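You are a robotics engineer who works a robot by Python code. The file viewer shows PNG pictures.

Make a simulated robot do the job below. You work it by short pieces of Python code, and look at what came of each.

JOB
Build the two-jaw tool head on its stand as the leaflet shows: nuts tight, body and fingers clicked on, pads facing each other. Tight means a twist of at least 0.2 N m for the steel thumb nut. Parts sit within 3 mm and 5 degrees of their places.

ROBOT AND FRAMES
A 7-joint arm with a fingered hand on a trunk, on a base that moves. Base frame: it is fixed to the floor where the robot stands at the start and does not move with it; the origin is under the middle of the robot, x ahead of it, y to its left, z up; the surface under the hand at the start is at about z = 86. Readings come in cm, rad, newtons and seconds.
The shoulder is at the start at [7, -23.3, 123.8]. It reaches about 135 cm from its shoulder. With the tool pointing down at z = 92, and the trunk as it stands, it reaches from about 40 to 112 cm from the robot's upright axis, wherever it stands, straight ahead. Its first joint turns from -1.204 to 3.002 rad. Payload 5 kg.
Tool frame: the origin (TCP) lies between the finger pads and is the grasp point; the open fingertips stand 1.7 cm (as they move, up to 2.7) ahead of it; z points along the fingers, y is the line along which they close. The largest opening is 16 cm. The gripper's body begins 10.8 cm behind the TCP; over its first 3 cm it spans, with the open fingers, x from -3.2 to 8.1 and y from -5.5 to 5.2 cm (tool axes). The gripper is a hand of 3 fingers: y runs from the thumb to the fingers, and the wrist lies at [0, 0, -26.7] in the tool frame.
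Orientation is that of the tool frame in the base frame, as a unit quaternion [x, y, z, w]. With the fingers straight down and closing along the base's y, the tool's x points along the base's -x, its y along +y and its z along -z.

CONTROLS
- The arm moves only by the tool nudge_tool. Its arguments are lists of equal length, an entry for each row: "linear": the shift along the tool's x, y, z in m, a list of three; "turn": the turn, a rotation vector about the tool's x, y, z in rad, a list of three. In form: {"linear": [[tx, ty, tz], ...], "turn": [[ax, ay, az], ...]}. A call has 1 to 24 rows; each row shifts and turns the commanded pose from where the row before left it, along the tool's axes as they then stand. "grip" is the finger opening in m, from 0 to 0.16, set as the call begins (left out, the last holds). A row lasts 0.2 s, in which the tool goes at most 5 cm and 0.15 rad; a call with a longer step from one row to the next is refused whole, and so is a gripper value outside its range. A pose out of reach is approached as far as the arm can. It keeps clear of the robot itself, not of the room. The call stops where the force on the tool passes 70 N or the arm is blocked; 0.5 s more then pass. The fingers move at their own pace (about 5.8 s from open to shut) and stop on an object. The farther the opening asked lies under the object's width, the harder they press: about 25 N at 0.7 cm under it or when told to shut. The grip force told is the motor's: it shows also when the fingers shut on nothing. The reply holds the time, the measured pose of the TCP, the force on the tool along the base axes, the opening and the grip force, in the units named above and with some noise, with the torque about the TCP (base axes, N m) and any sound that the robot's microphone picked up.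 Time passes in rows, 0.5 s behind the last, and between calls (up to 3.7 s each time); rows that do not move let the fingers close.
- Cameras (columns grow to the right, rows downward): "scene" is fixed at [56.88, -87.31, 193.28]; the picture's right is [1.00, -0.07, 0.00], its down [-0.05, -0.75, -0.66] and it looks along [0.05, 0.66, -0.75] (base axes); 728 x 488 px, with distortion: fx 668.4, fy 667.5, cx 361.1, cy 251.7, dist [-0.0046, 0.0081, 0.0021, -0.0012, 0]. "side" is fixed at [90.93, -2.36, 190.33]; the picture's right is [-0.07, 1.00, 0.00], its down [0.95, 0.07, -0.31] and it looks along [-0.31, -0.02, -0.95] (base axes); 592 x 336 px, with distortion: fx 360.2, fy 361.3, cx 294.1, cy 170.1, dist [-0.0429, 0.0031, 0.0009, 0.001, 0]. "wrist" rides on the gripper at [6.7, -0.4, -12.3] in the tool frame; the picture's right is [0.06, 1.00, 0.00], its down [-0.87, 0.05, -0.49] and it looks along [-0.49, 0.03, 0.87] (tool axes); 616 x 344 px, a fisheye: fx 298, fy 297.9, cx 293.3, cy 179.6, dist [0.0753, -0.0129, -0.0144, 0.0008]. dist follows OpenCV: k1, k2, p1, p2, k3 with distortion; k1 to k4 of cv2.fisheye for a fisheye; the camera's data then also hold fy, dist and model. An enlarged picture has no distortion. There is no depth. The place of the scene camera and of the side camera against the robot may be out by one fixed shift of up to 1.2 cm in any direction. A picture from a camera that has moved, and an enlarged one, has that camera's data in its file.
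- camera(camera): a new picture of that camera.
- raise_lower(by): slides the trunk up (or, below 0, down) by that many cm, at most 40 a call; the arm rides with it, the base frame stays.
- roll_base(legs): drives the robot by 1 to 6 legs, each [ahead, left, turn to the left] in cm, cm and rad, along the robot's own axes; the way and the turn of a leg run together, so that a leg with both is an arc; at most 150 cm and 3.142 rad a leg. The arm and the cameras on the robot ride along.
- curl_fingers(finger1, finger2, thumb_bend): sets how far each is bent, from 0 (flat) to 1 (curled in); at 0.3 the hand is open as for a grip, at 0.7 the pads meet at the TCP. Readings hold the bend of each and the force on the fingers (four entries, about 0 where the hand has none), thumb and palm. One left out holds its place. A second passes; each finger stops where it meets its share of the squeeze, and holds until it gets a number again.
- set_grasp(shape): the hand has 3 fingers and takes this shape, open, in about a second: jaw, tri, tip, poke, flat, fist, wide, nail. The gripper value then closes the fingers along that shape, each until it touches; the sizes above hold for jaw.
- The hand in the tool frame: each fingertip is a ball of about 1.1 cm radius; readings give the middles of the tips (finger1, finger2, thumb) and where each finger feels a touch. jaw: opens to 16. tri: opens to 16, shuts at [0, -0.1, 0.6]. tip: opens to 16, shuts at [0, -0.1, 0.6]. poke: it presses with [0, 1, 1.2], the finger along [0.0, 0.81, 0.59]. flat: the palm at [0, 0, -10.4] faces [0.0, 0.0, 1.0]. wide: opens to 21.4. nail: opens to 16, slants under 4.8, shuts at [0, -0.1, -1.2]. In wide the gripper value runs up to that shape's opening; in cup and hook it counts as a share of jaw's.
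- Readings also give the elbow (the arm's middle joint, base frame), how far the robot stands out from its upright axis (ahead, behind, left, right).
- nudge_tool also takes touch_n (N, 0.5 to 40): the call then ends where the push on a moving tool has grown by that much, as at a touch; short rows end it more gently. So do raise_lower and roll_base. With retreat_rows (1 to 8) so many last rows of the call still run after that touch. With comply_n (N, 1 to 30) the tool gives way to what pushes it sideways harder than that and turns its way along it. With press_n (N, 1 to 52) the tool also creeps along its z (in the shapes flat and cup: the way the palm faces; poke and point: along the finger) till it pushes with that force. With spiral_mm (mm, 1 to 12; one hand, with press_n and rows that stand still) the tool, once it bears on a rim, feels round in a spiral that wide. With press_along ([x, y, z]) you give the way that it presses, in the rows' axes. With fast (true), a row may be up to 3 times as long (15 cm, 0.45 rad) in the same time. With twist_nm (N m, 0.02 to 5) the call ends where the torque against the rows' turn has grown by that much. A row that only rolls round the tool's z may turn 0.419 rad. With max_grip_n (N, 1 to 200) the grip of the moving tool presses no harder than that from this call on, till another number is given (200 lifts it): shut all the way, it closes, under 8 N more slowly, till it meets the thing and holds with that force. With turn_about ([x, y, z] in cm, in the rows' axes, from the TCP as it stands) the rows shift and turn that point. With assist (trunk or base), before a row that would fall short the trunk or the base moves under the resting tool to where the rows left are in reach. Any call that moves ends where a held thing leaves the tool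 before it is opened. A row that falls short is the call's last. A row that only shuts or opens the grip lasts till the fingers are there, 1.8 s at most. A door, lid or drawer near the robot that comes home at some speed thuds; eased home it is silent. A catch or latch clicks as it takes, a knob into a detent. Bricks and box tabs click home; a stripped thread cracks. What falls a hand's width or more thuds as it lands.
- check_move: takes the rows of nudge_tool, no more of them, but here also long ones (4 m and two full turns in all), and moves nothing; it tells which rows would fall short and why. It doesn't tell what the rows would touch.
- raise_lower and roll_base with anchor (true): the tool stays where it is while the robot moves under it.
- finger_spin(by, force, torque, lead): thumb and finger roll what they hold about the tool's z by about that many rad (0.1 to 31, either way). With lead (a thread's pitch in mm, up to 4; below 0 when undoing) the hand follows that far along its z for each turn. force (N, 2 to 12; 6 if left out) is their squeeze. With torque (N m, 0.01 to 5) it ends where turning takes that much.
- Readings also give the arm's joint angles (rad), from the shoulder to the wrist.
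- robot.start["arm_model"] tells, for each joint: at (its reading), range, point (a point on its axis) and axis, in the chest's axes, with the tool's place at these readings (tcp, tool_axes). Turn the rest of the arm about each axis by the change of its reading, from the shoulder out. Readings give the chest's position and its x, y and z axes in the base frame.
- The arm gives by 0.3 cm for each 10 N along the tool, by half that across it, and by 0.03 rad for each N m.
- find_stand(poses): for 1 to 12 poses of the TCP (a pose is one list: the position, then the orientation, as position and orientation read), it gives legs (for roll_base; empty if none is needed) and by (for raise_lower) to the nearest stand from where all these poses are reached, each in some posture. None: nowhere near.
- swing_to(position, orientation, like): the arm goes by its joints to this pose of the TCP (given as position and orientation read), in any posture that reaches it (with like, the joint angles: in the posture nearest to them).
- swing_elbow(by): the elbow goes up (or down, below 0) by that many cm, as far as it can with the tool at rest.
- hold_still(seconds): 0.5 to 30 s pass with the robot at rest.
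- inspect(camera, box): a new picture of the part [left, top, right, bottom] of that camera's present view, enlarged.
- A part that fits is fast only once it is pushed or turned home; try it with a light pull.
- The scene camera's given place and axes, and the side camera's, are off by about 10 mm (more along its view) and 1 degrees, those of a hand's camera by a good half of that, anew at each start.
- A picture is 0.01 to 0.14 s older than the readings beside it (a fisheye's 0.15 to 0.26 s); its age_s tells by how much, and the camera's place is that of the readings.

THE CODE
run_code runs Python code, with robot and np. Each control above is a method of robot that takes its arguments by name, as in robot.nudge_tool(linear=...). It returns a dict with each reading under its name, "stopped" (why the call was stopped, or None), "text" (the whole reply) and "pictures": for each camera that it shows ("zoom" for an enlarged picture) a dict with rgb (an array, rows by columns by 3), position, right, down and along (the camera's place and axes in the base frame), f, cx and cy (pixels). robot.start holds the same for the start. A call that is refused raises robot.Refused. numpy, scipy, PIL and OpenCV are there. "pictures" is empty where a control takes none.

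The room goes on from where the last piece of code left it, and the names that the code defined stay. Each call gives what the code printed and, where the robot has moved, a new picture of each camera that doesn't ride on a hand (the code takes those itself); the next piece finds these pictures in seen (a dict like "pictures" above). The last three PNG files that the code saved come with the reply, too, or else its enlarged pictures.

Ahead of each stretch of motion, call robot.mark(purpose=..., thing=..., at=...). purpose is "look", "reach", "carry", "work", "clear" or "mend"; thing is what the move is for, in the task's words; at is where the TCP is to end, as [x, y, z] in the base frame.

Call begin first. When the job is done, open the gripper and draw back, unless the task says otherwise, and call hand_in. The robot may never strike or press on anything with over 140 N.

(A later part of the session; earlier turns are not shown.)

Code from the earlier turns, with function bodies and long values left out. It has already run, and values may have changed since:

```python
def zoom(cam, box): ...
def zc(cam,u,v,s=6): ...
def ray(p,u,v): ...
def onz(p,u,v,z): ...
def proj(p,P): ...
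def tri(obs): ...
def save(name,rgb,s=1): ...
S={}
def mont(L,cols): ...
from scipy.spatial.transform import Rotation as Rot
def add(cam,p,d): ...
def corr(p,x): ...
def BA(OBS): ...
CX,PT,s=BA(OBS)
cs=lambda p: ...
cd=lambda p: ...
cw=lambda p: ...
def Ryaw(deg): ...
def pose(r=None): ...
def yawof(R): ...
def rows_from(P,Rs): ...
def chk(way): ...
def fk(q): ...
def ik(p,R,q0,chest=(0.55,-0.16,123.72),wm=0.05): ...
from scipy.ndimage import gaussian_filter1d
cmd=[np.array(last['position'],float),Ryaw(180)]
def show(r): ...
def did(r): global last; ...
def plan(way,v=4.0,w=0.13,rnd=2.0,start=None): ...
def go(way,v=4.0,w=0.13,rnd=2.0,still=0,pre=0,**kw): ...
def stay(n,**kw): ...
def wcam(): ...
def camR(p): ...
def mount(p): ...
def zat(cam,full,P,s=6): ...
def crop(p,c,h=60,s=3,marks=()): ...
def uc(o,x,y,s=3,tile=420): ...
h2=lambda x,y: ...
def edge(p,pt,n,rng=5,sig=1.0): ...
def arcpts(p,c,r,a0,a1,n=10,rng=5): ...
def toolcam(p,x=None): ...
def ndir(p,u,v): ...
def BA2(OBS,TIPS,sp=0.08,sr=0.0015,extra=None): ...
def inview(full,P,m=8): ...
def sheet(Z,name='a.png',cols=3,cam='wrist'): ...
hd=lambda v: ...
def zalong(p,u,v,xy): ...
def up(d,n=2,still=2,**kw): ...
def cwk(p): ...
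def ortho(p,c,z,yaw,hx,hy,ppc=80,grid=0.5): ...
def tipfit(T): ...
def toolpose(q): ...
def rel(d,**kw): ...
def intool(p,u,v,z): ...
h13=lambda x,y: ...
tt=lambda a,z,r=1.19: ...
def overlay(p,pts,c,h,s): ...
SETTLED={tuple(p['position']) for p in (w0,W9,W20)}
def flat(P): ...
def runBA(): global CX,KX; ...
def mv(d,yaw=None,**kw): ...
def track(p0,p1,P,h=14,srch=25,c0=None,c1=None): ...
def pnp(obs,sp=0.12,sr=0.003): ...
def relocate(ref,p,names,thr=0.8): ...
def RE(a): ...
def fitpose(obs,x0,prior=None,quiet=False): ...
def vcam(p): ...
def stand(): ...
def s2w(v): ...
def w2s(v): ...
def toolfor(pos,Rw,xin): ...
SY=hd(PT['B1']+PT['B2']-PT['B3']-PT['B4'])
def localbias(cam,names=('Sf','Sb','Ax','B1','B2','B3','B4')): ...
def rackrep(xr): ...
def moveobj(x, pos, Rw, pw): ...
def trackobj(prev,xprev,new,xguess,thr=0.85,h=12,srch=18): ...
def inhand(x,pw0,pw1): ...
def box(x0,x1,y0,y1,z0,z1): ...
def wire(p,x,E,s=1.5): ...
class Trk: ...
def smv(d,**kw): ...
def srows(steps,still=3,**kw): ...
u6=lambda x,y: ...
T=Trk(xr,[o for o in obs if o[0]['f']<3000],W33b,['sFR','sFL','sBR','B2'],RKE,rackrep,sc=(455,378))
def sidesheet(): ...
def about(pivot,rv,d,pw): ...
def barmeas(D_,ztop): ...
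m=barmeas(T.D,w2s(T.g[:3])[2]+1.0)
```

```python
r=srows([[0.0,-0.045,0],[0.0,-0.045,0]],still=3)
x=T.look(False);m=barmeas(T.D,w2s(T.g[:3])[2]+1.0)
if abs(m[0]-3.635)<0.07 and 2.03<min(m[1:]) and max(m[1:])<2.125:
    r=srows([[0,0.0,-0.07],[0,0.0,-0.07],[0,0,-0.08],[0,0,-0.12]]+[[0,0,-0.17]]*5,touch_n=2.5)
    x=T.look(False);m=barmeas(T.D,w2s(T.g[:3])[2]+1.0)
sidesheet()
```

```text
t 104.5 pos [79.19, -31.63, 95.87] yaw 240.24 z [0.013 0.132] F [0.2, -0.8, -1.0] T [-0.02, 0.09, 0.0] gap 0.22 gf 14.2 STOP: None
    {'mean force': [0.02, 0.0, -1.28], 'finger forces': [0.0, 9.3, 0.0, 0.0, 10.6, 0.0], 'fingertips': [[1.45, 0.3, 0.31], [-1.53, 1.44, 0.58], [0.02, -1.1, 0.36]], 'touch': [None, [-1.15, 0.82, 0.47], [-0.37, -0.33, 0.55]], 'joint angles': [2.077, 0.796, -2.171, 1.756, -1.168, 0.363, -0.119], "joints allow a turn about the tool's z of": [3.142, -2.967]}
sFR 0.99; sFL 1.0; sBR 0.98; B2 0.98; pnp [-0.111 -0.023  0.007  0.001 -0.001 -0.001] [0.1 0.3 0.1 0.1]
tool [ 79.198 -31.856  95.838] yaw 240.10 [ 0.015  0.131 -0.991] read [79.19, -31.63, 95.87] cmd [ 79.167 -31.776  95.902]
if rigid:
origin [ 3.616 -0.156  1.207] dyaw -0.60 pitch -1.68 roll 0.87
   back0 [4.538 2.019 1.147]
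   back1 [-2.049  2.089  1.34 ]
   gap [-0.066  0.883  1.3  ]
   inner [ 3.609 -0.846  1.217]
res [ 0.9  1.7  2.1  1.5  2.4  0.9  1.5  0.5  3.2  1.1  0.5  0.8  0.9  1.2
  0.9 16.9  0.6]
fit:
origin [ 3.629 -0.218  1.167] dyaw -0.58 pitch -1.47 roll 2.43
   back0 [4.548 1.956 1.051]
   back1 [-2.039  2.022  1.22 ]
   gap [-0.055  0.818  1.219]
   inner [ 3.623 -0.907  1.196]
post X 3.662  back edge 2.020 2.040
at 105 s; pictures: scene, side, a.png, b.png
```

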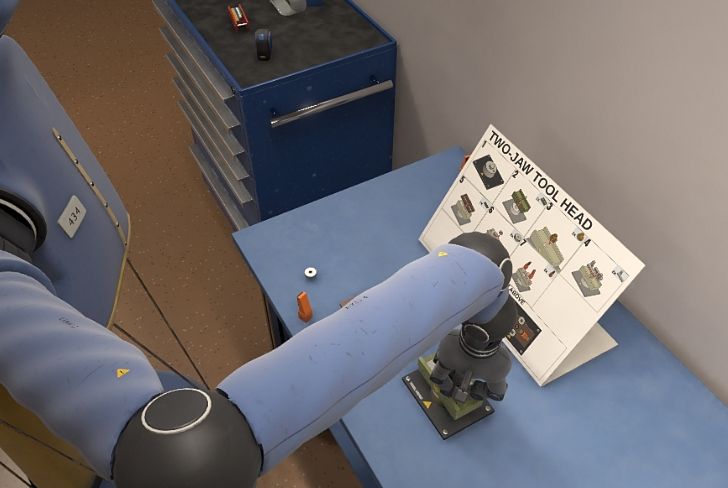

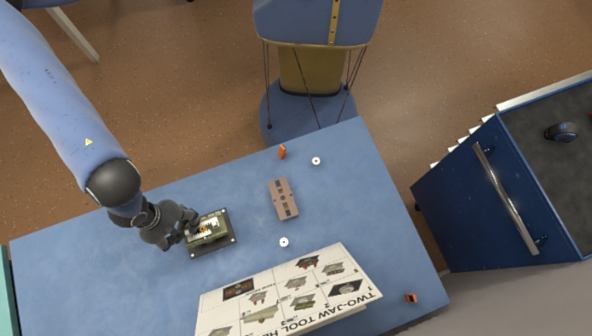

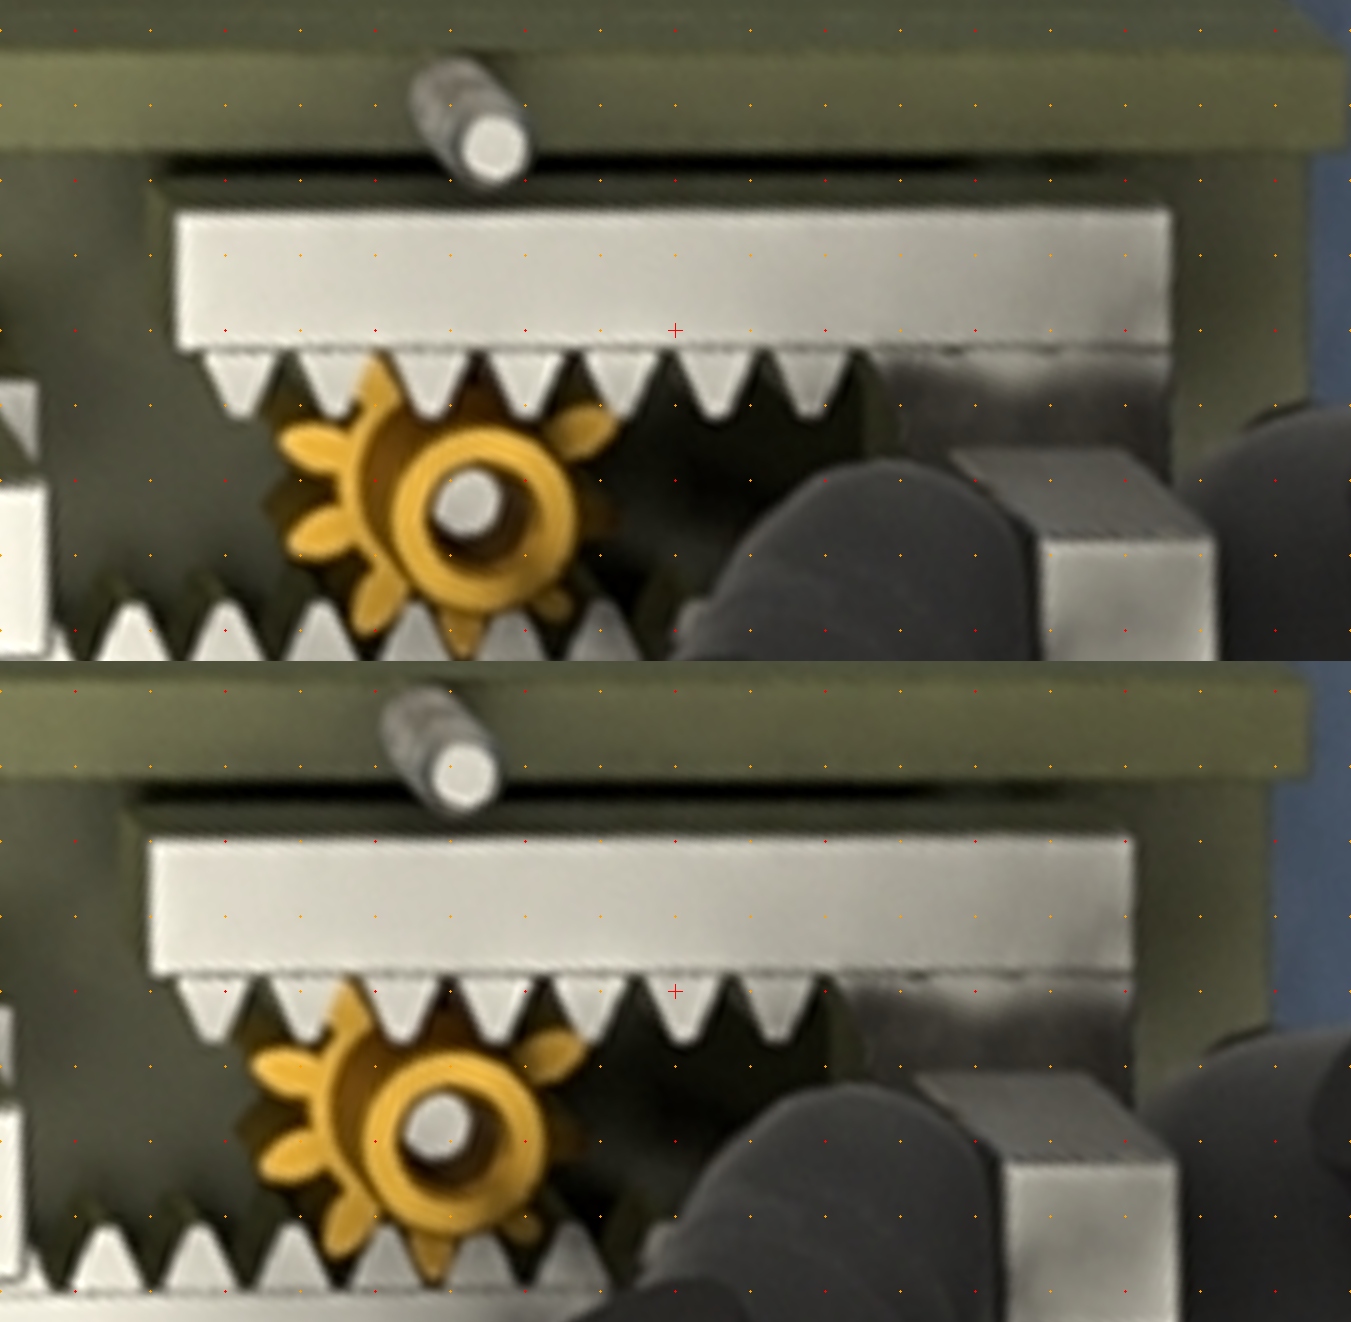

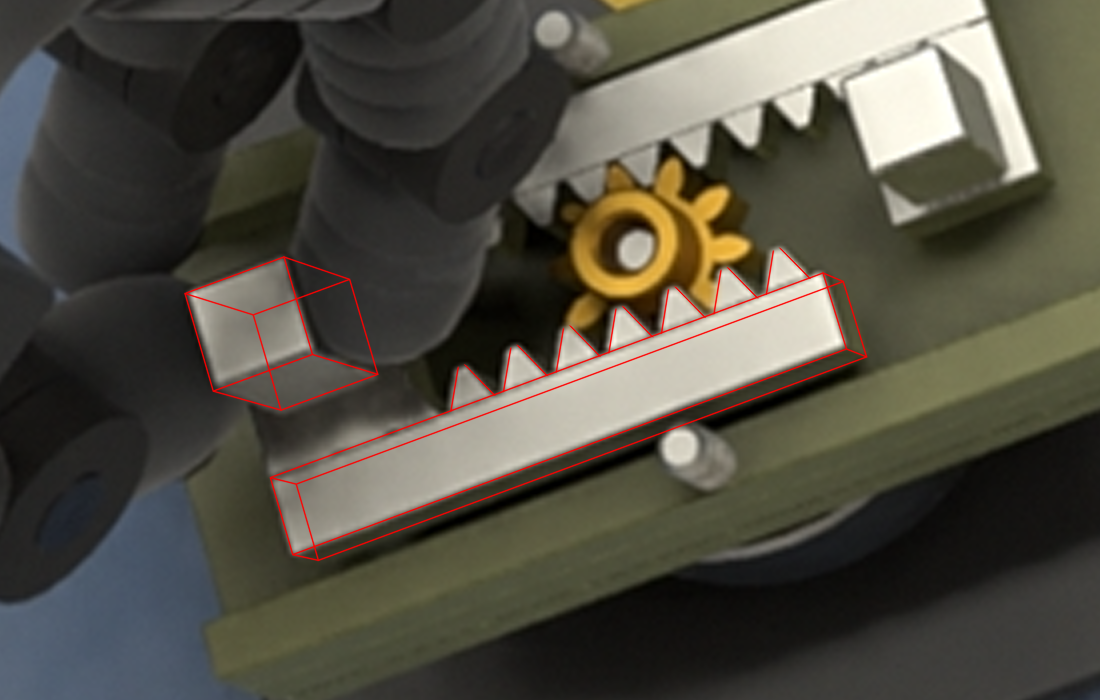

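```python
r=srows([[-0.01,0.03,-0.06],[-0.02,0.05,-0.04],[0,0.03,-0.05],[0,0,-0.1]]+[[0,0,-0.18]]*5,touch_n=2.5)
x=T.look(False);m=barmeas(T.D,w2s(T.g[:3])[2]+1.0)
sidesheet()
```

```text
t 107.1 pos [79.12, -31.53, 94.8] yaw 240.09 z [0.018 0.133] F [-0.4, 0.7, -0.6] T [-0.01, -0.03, 0.03] gap 0.22 gf 14.1 STOP: None
    {'mean force': [0.61, 0.21, -0.37], 'finger forces': [0.0, 9.4, 0.1, 0.0, 10.8, 0.0], 'fingertips': [[1.45, 0.3, 0.31], [-1.53, 1.44, 0.58], [0.02, -1.1, 0.36]], 'touch': [None, [-1.19, 0.76, 0.49], [-0.38, -0.28, 0.49]], 'joint angles': [2.061, 0.796, -2.169, 1.758, -1.157, 0.349, -0.115], "joints allow a turn about the tool's z of": [3.142, -2.967]}
sFR 0.99; sFL 0.99; sBR 0.95; B2 0.9; pnp [-0.156  0.092 -0.018 -0.    -0.002 -0.   ] [0.3 0.1 0.2 0.4]
tool [ 79.211 -31.676  94.714] yaw 240.18 [ 0.015  0.131 -0.991] read [79.12, -31.53, 94.8] cmd [ 79.254 -31.702  94.752]
if rigid:
origin [ 3.471 -0.13   0.043] dyaw -0.51 pitch -1.45 roll 2.42
   back0 [ 4.388  2.045 -0.072]
   back1 [-2.2    2.103  0.094]
   gap [-0.214  0.902  0.094]
   inner [ 3.466 -0.819  0.072]
res [0.4 1.  1.8 2.5 1.1 1.4 0.6 3.2 1.2 0.7 0.9 0.5 1.1]
fit:
origin [ 3.494 -0.11   0.087] dyaw -0.40 pitch -0.85 roll 1.75
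   back0 [4.408 2.068 0.007]
   back1 [-2.181  2.113  0.105]
   gap [-0.193  0.915  0.111]
   inner [ 3.49  -0.8    0.108]
post X 3.538  back edge 2.107 2.107
at 107 s; pictures: scene, side, a.png, b.png
```

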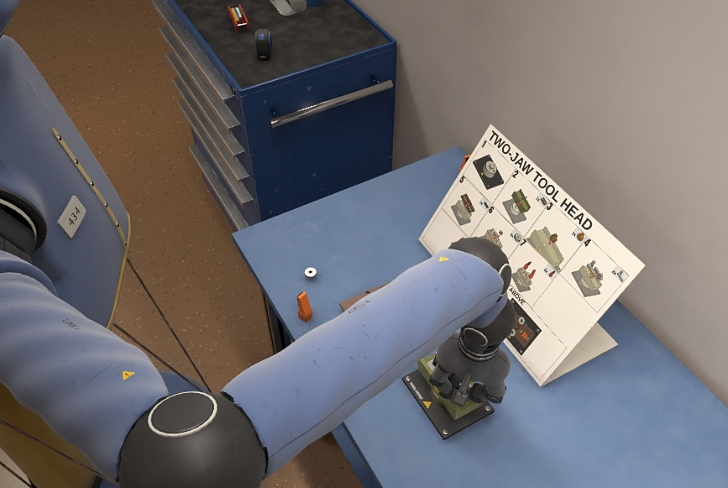

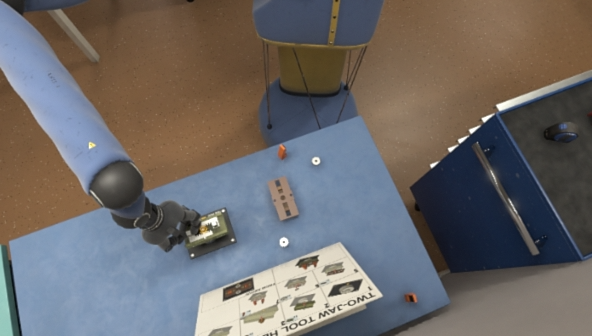

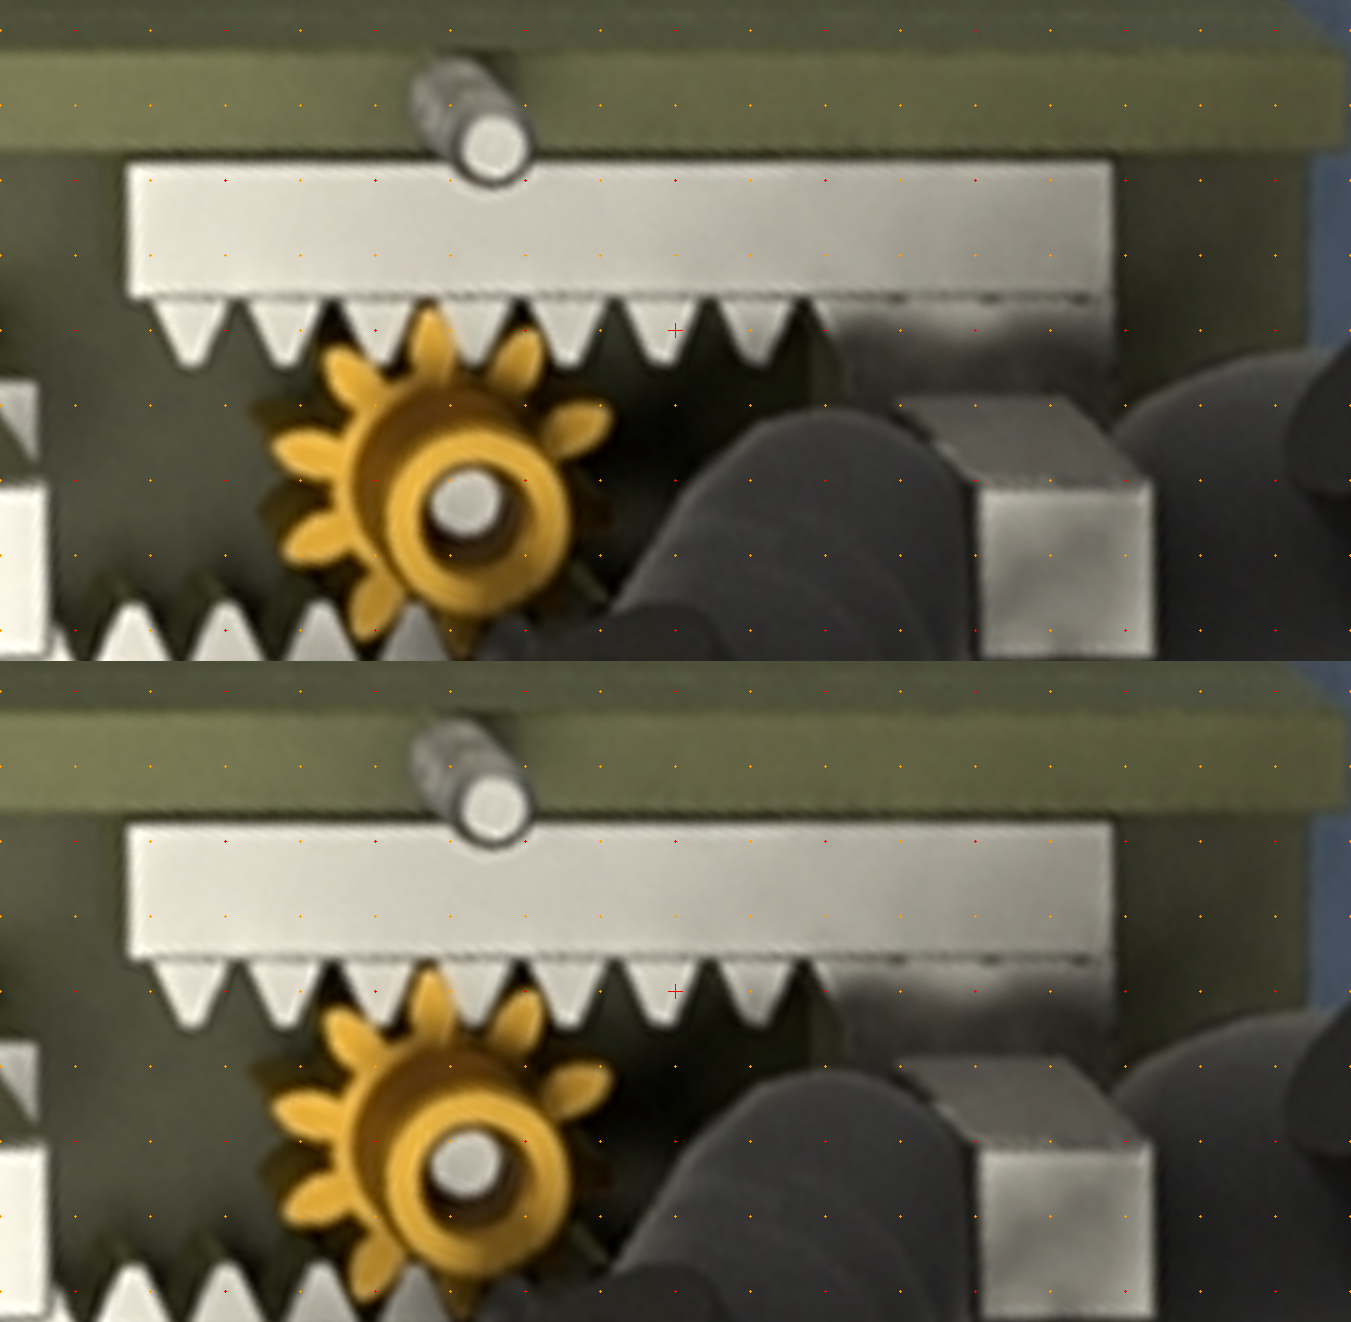

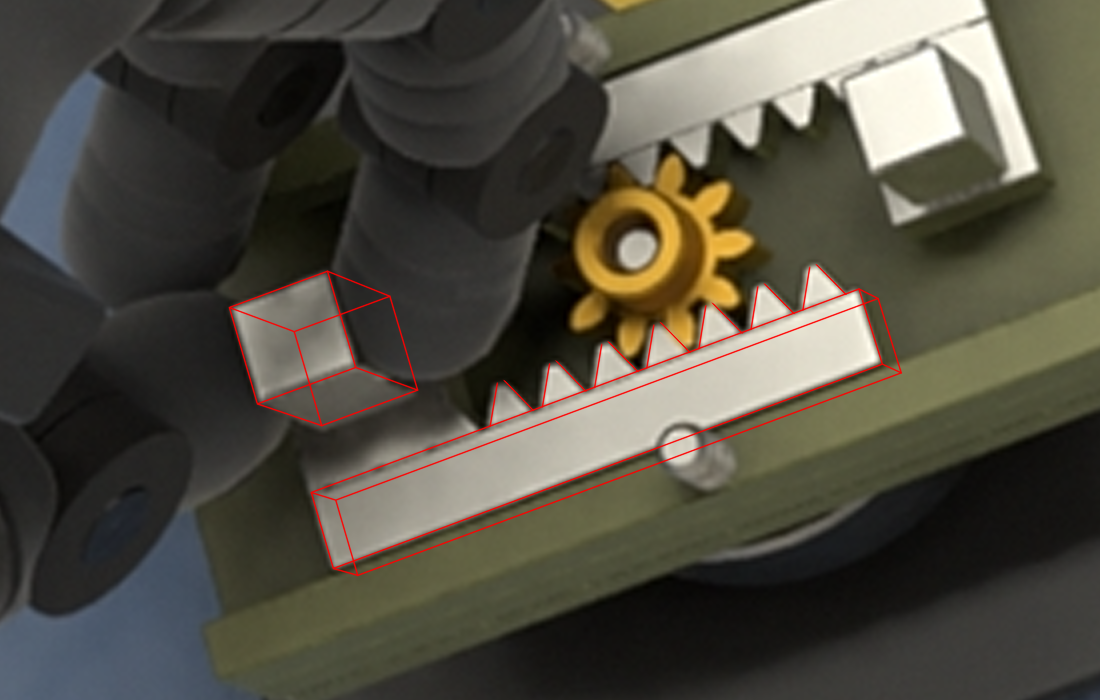

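```python
r=srows([[0.07,0.02,-0.02],[0.08,0.02,0]],still=0)
robot.mark(purpose='clear',thing='second rack',at=[79.3,-31.8,99.5])
r=stay(1,grip=0.013)
yc=hd(PT['c1']+PT['c4']-PT['c2']-PT['c3']);print(yc,PT['cc'])
pc=PT['cc'].copy();pc[2]+=0.3
c=cmd[0].copy()
if r['finger_gap']>1.0:
    r=go([(c+[0,0,3.0],None)],v=1.6)
    robot.mark(purpose='reach',thing='cover',at=pc.tolist())
    r=go([(c+[-1.5,3,5],236),((pc[0]+1.5,pc[1]-3,98),yc+3),((pc[0],pc[1],93.5),yc)],v=4.0,rnd=1.5,still=3,grip=0.08)
    w40=wcam();W40b=zoom('wrist',[130,20,450,340]);S40=zc('scene',448,375,6);D40=zc('side',205,230,6)
    save('a.png',mont([ortho(p,PT['Ax'],s2w([0,0,1.07])[2],SY,6.5,3.2,90) for p in (cs(S40),cd(D40))],1))
    save('b.png',W40b['rgb'],2)
    print({n:proj(cw(W40b),PT[n])[0]*2+.5 for n in ['cc','ch1','ch2','c1','c2','c3','c4']})
```

```text
t 107.8 pos [79.33, -31.79, 94.7] yaw 240.24 z [0.013 0.132] F [-0.6, 0.8, 2.0] T [0.04, 0.0, -0.02] gap 0.22 gf 14.1 STOP: None
    {'finger forces': [0.0, 10.4, 0.1, 0.0, 10.3, 0.0], 'fingertips': [[1.45, 0.3, 0.31], [-1.53, 1.44, 0.58], [0.02, -1.1, 0.36]], 'touch': [None, [-1.04, 0.79, 0.48], [-0.39, -0.33, 0.5]], 'joint angles': [2.059, 0.796, -2.169, 1.751, -1.159, 0.353, -0.122], "joints allow a turn about the tool's z of": [3.142, -2.967]}
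t 109.1 pos [79.32, -31.74, 94.68] yaw 240.25 z [0.012 0.127] F [-0.2, 0.2, -0.3] T [0.01, -0.03, -0.02] gap 1.33 gf 0.0 STOP: None
    {'mean force': [-0.33, 0.18, 0.66], 'finger forces': [0.4, 0.1, 0.0, 0.0, 0.0, 0.0], 'fingertips': [[1.44, 1.4, 0.48], [-1.43, 1.74, 0.73], [0.04, -1.86, 0.44]], 'touch': [[2.12, 1.25, 1.85], None, None], 'joint angles': [2.059, 0.791, -2.171, 1.751, -1.162, 0.349, -0.12], "joints allow a turn about the tool's z of": [3.142, -2.967]}
203.22769585002433 [66.298 -6.588 87.957]
t 110.2 pos [79.36, -31.76, 97.61] yaw 240.37 z [0.013 0.123] F [-0.1, -0.8, -0.9] T [0.01, 0.03, -0.01] gap 1.24 gf 0.1 STOP: None
    {'finger forces': [0.1, 0.0, 0.0, 0.0, 0.1, 0.1], 'fingertips': [[1.5, 1.65, 0.62], [-1.57, 1.78, 0.73], [0.04, -1.92, 0.44]], 'joint angles': [2.091, 0.791, -2.155, 1.745, -1.199, 0.379, -0.126], "joints allow a turn about the tool's z of": [3.142, -2.967]}
t 113.0 pos [66.17, -6.49, 93.59] yaw 203.07 z [-0.001  0.006] F [-0.3, -0.6, 0.2] T [0.02, -0.02, 0.0] gap 7.94 gf 0.1 STOP: None
    {'mean force': [0.54, 0.27, -0.2], 'finger forces': [0.1, 0.0, 0.0, 0.0, 0.0, 0.0], 'fingertips': [[1.5, 5.01, 0.69], [-1.5, 5.0, 0.69], [0.02, -5.25, 0.5]], 'joint angles': [1.977, 0.475, -1.967, 2.037, -1.229, 0.23, 1.126], "joints allow a turn about the tool's z of": [1.92, -4.189]}
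{'cc': array([609.304, 451.585]), 'ch1': array([736.509, 458.008]), 'ch2': array([481.184, 445.682]), 'c1': array([794.695, 115.208]), 'c2': array([719.789, 709.922]), 'c3': array([473.461, 699.19 ]), 'c4': array([455.832,  92.292])}
at 113 s; pictures: scene, side, a.png, b.png
```

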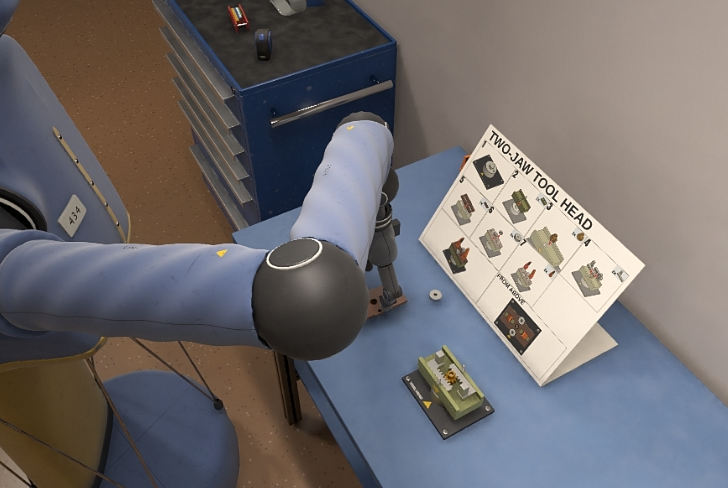

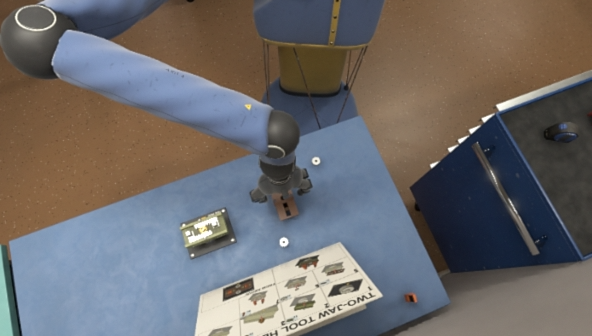

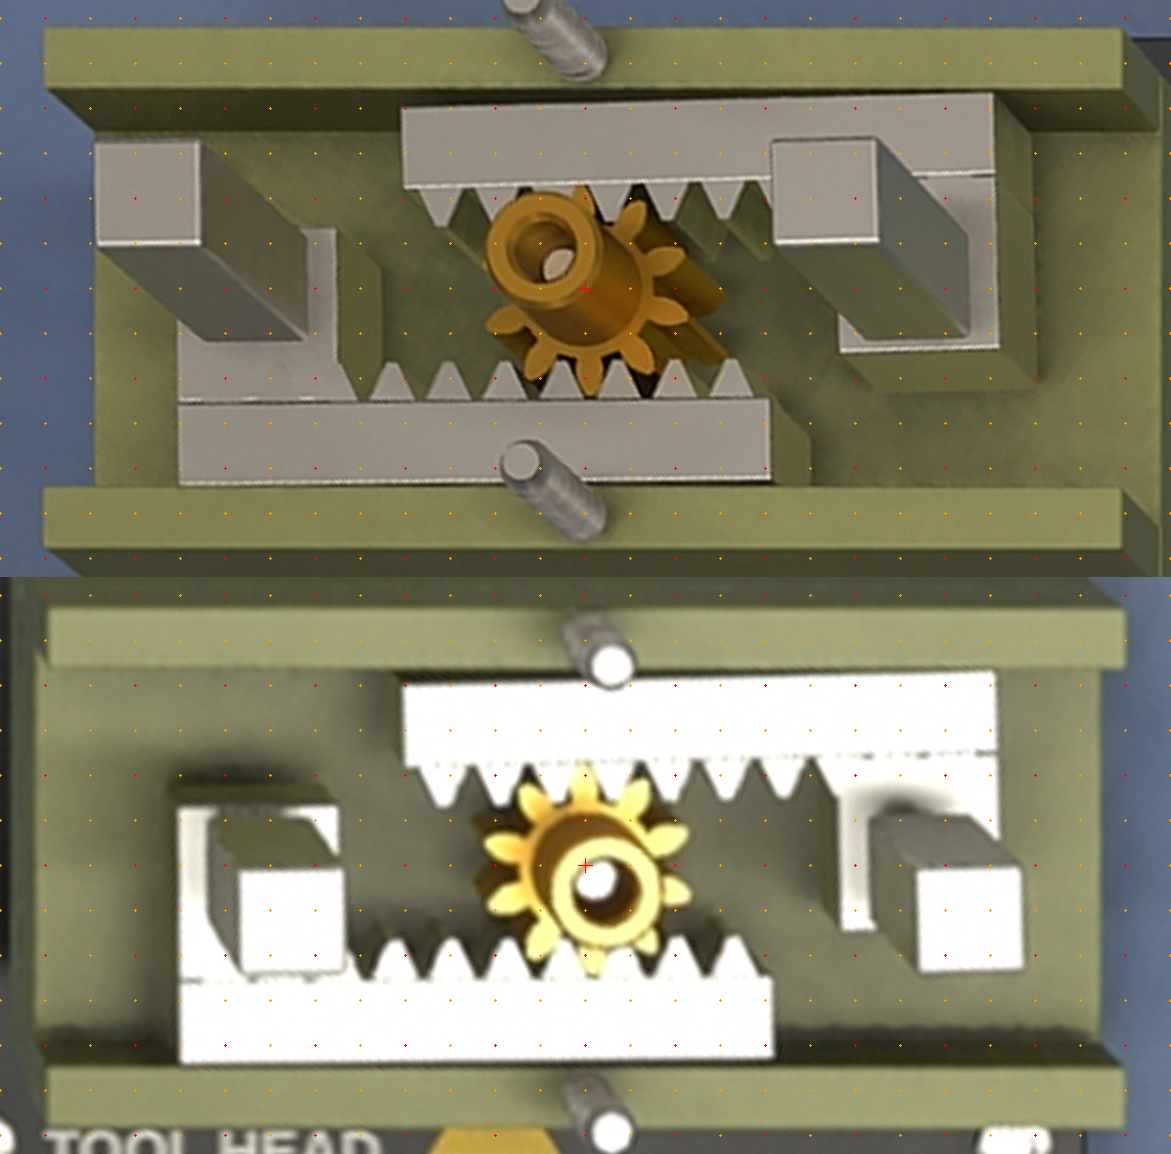

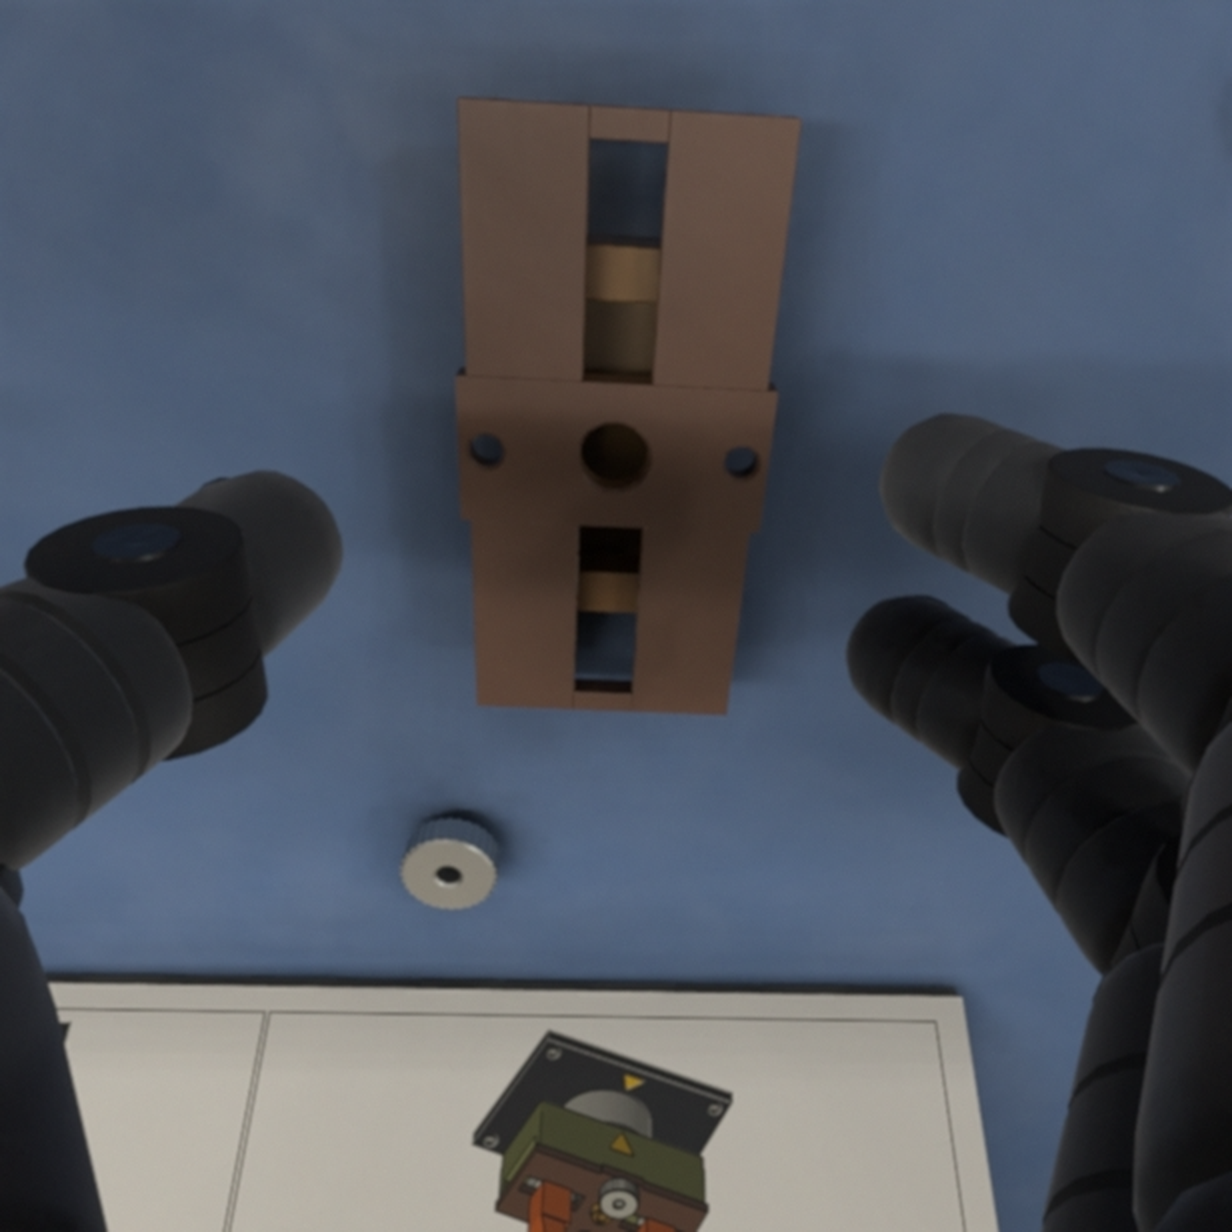

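```python
add('wrist',W40b,{k:h2(*v) for k,v in dict(cc=(615.5,456.5),ch1=(741.5,463),ch2=(486.5,451),c1=(801,119),c2=(726,714),c3=(478,704),c4=(459,98),nutB=(449,875.5)).items()})
SETTLED.add(tuple(W40b['position']));runBA();SY=hd(PT['B1']+PT['B2']-PT['B3']-PT['B4'])
print('thick',PT['c4'][2]-zalong(cs(S['cover']),238,382,PT['c4'][:2])[2])
t,R=toolpose(cwk(W40b));cin=R.T@(PT['cc']-t);print(cin,yawof(R),hd(PT['c1']+PT['c4']-PT['c2']-PT['c3']))
Rc=RE([hd(PT['c1']+PT['c4']-PT['c2']-PT['c3']),0,0])
for k in ['c1','c2','c3','c4','ch1','ch2']: print(k,Rc.T@(PT[k]-PT['cc']))
robot.mark(purpose='reach',thing='cover',at=pc.tolist())
r=mv(R@(cin-[0,0,0.27]),v=1.8,grip=0.072)
r=stay(1,grip=0.04,max_grip_n=10)
W41=zoom('wrist',[130,20,450,340])
if r['finger_gap']>5.4:
    robot.mark(purpose='carry',thing='cover',at=[78,-27.6,93.5])
    r=rel([0,0,-2.0],v=0.8,still=2)
W42=zoom('wrist',[130,20,450,340]);save('a.png',mont([W41['rgb'],W42['rgb']],2));save('b.png',W42['rgb'],2)
```

```text
rms 0.7411876304749028 [('scene', 'r1', np.float64(2.7)), ('scene', 'r1c', np.float64(2.4)), ('side', 'r1', np.float64(2.2)), ('scene', 'r2', np.float64(2.0)), ('side', 'c4', np.float64(1.6))]
{'scene': array([ 0.689, -1.627, -1.437,  0.   ,  0.003,  0.005]), 'side': array([ 0.903, -0.528, -1.559, -0.002, -0.001, -0.003]), 'wrist': array([ 0.303,  0.219, -0.269, -0.009,  0.001,  0.008])}
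thick 0.5364237527746099
[-0.214  0.05   5.611] 203.14443443501798 203.27278109908153
c1 [ 6.166 -2.866 -0.01 ]
c2 [-6.214 -2.87  -0.008]
c3 [-6.189  2.876 -0.001]
c4 [ 6.179  2.872 -0.008]
ch1 [ 0.001 -2.556  0.011]
ch2 [-0.008  2.559  0.01 ]
t 114.3 pos [66.25, -6.36, 88.14] yaw 203.07 z [-0.001  0.006] F [0.5, 0.3, 0.5] T [0.01, 0.01, 0.04] gap 7.19 gf 0.0 STOP: None
    {'finger forces': [0.0, 0.0, 0.1, 0.0, 0.1, 0.1], 'fingertips': [[1.46, 4.56, 0.64], [-1.53, 4.56, 0.58], [0.03, -4.82, 0.57]], 'joint angles': [1.909, 0.459, -2.004, 2.021, -1.19, 0.154, 1.119], "joints allow a turn about the tool's z of": [1.92, -4.189]}
t 115.4 pos [66.26, -6.38, 88.11] yaw 203.07 z [-0.001  0.006] F [0.9, -0.4, -0.6] T [0.0, -0.01, 0.02] gap 5.77 gf 10.5 STOP: None
    {'mean force': [0.05, 0.01, 0.09], 'finger forces': [4.4, 4.5, 0.1, 0.1, 8.7, 0.1], 'fingertips': [[1.45, 4.06, 0.62], [-1.54, 3.92, 0.54], [0.04, -3.93, 0.48]], 'touch': [[1.46, 3.18, 0.59], [-1.44, 3.3, 0.63], [0.02, -2.95, 0.54]], 'joint angles': [1.909, 0.461, -2.004, 2.021, -1.189, 0.152, 1.119], "joints allow a turn about the tool's z of": [1.92, -4.189]}
t 116.9 pos [66.32, -6.38, 90.19] yaw 203.07 z [-0.001  0.006] F [0.3, 0.1, -0.5] T [0.01, 0.02, 0.04] gap 5.7 gf 9.8 STOP: None
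    {'mean force': [-0.47, 0.13, -0.36], 'finger forces': [4.8, 4.8, 0.0, 0.0, 9.5, 0.0], 'fingertips': [[1.51, 4.04, 0.75], [-1.54, 3.92, 0.54], [0.04, -3.93, 0.48]], 'touch': [[1.54, 3.11, 0.66], [-1.4, 3.13, 0.63], [-0.01, -3.02, 0.51]], 'joint angles': [1.932, 0.466, -1.986, 2.026, -1.208, 0.18, 1.121], "joints allow a turn about the tool's z of": [1.92, -4.189]}
at 117 s; pictures: scene, side, a.png, b.png
```

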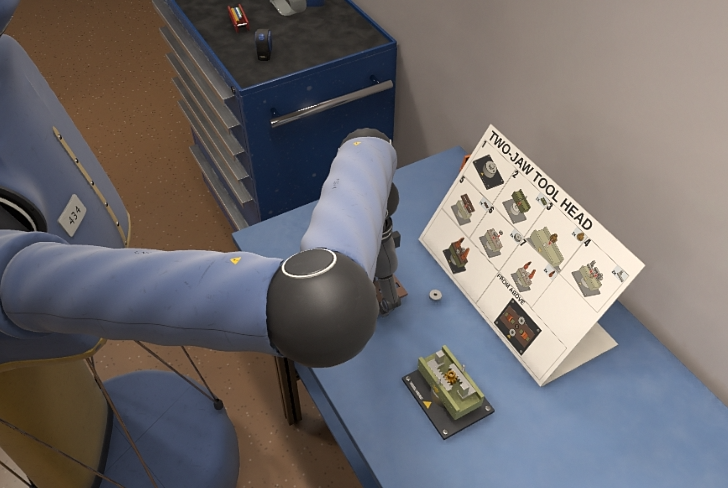

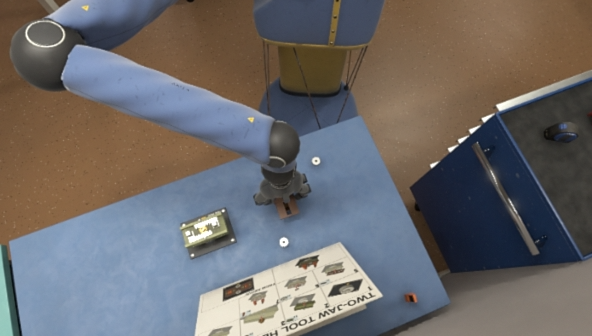

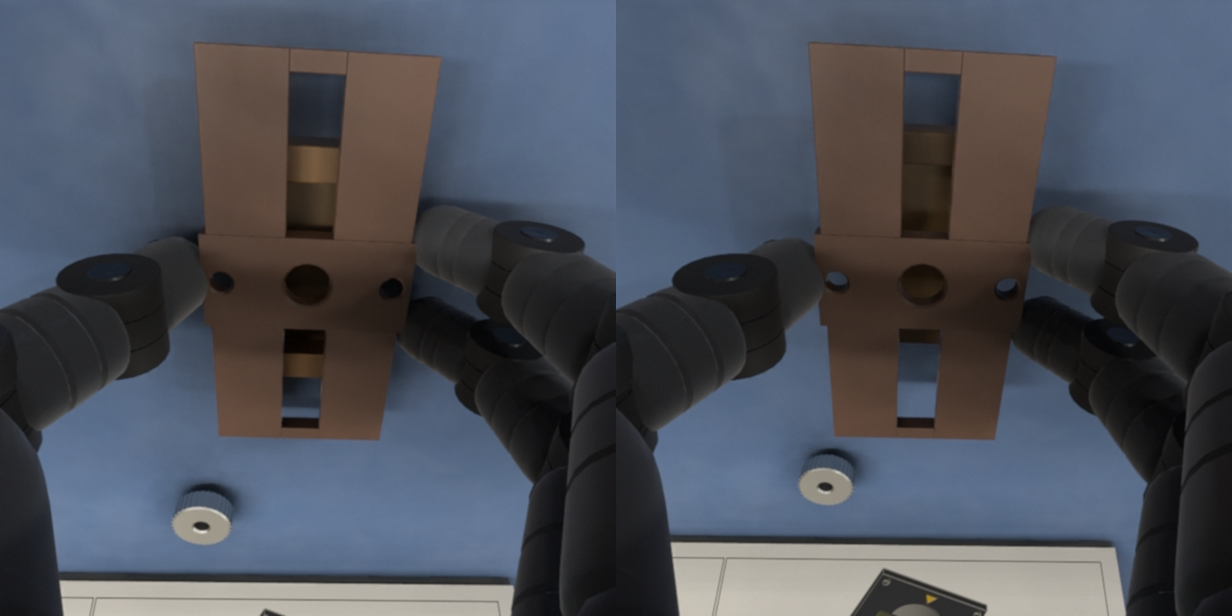

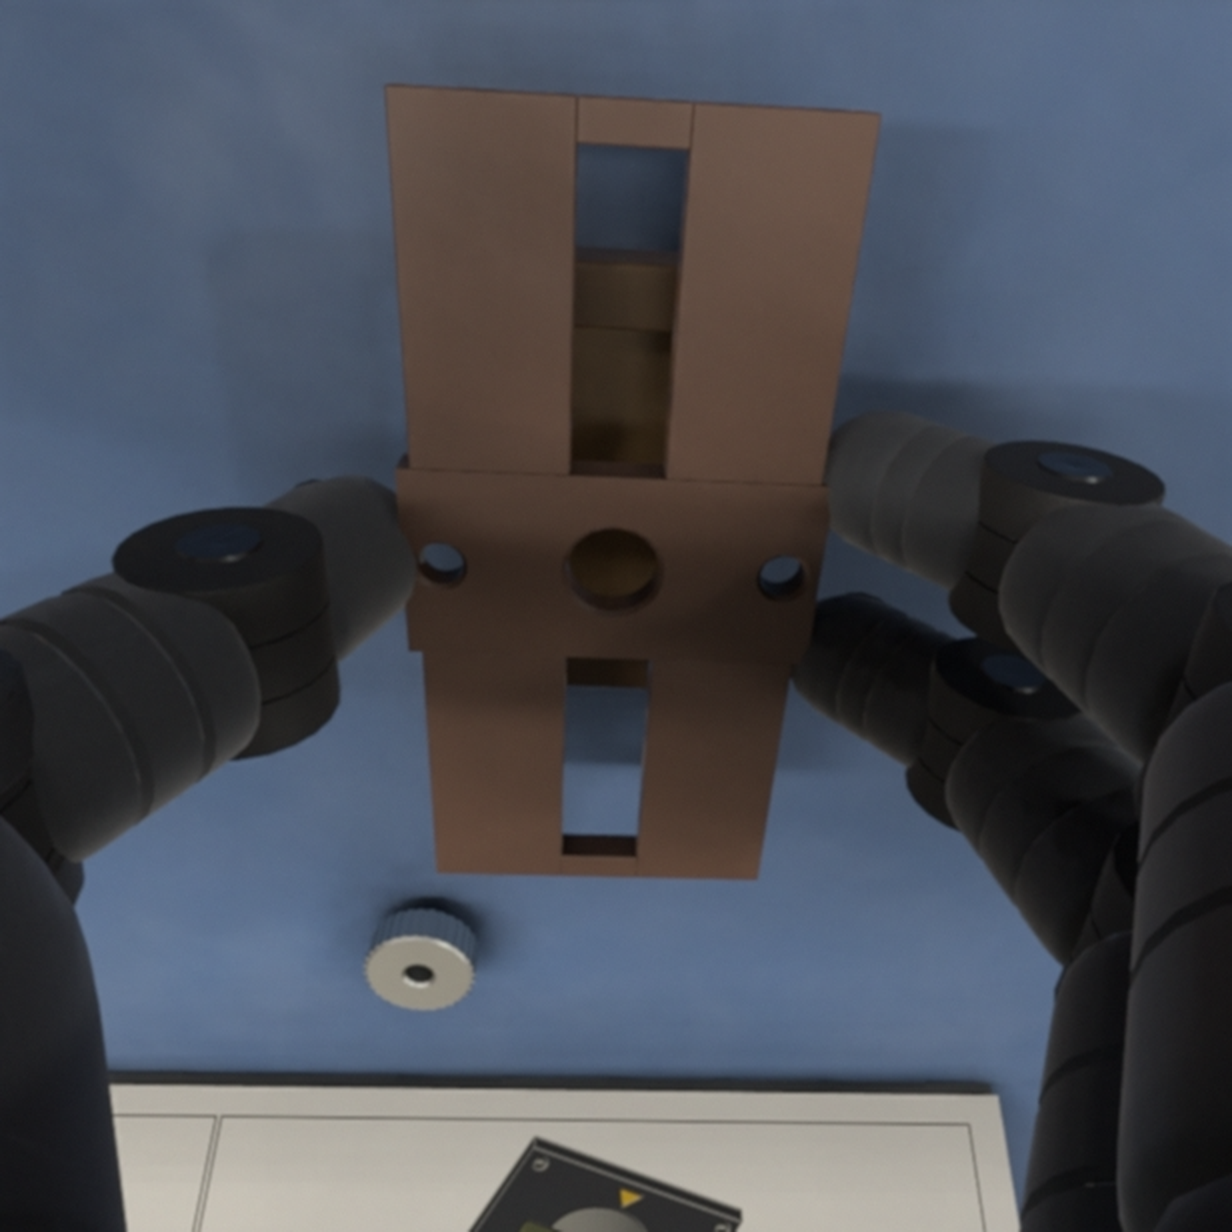

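```python
CV=dict(c1=(6.187,-2.87,0),c2=(-6.187,-2.87,0),c3=(-6.187,2.87,0),c4=(6.187,2.87,0),ch1=(0,-2.555,0),ch2=(0,2.555,0),cc=(0,0,0))
o42=dict(c4=(386,85),c1=(880,114),c2=(757,879),c3=(437,872),cc=(614,571.5),ch2=(442,565),ch1=(780.5,578.5))
xin=fitpose([(vcam(W42),CV[k],h2(*v)) for k,v in o42.items()],[0,0,-.3,0,0,0]);print(xin)
pt,Rt=toolfor(s2w([0,0,4.9]),RE([SY,0,0]),xin);print(pt,yawof(Rt),Rt[:,2])
r=go([((67,-8,97.5),215),(pt+[-1.5,3,3.2],Rot.from_euler('z',-6,degrees=True).as_matrix()@Rt),(pt+[0,0,1.8],Rt),(pt,Rt)],v=3.5,rnd=1.0,still=3)
W43=zoom('wrist',[200,70,400,270]);W43b=zoom('wrist',[130,20,450,340]);S43=zc('scene',450,378,6);D43=zc('side',205,230,6)
save('a.png',mont([S43['rgb'],D43['rgb']],1)[:820],2);save('c.png',W43b['rgb'],2)
```

```text
res [0.5 0.3 0.7 0.8 0.6 1.4 2. ]
[ 0.079 -0.068 -0.045  0.251 -0.043  0.943]
[ 77.973 -27.455  96.588] 294.8515143710349 [-0.015 -0.006 -1.   ]
t 120.8 pos [77.91, -27.53, 96.57] yaw 294.81 z [-0.014 -0.007] F [0.5, -0.4, -1.6] T [-0.01, 0.01, 0.03] gap 5.69 gf 10.6 STOP: None
    {'mean force': [0.2, 0.08, -0.7], 'finger forces': [4.7, 4.7, 0.0, 0.0, 9.4, 0.1], 'fingertips': [[1.51, 4.04, 0.75], [-1.54, 3.92, 0.54], [0.04, -3.93, 0.48]], 'touch': [[1.44, 3.11, 0.63], [-1.37, 3.22, 0.64], [-0.02, -3.06, 0.48]], 'joint angles': [2.142, 0.639, -2.257, 1.789, -1.175, 0.374, -0.939], "joints allow a turn about the tool's z of": [4.014, -2.094]}
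at 121 s; pictures: scene, side, a.png, c.png
```

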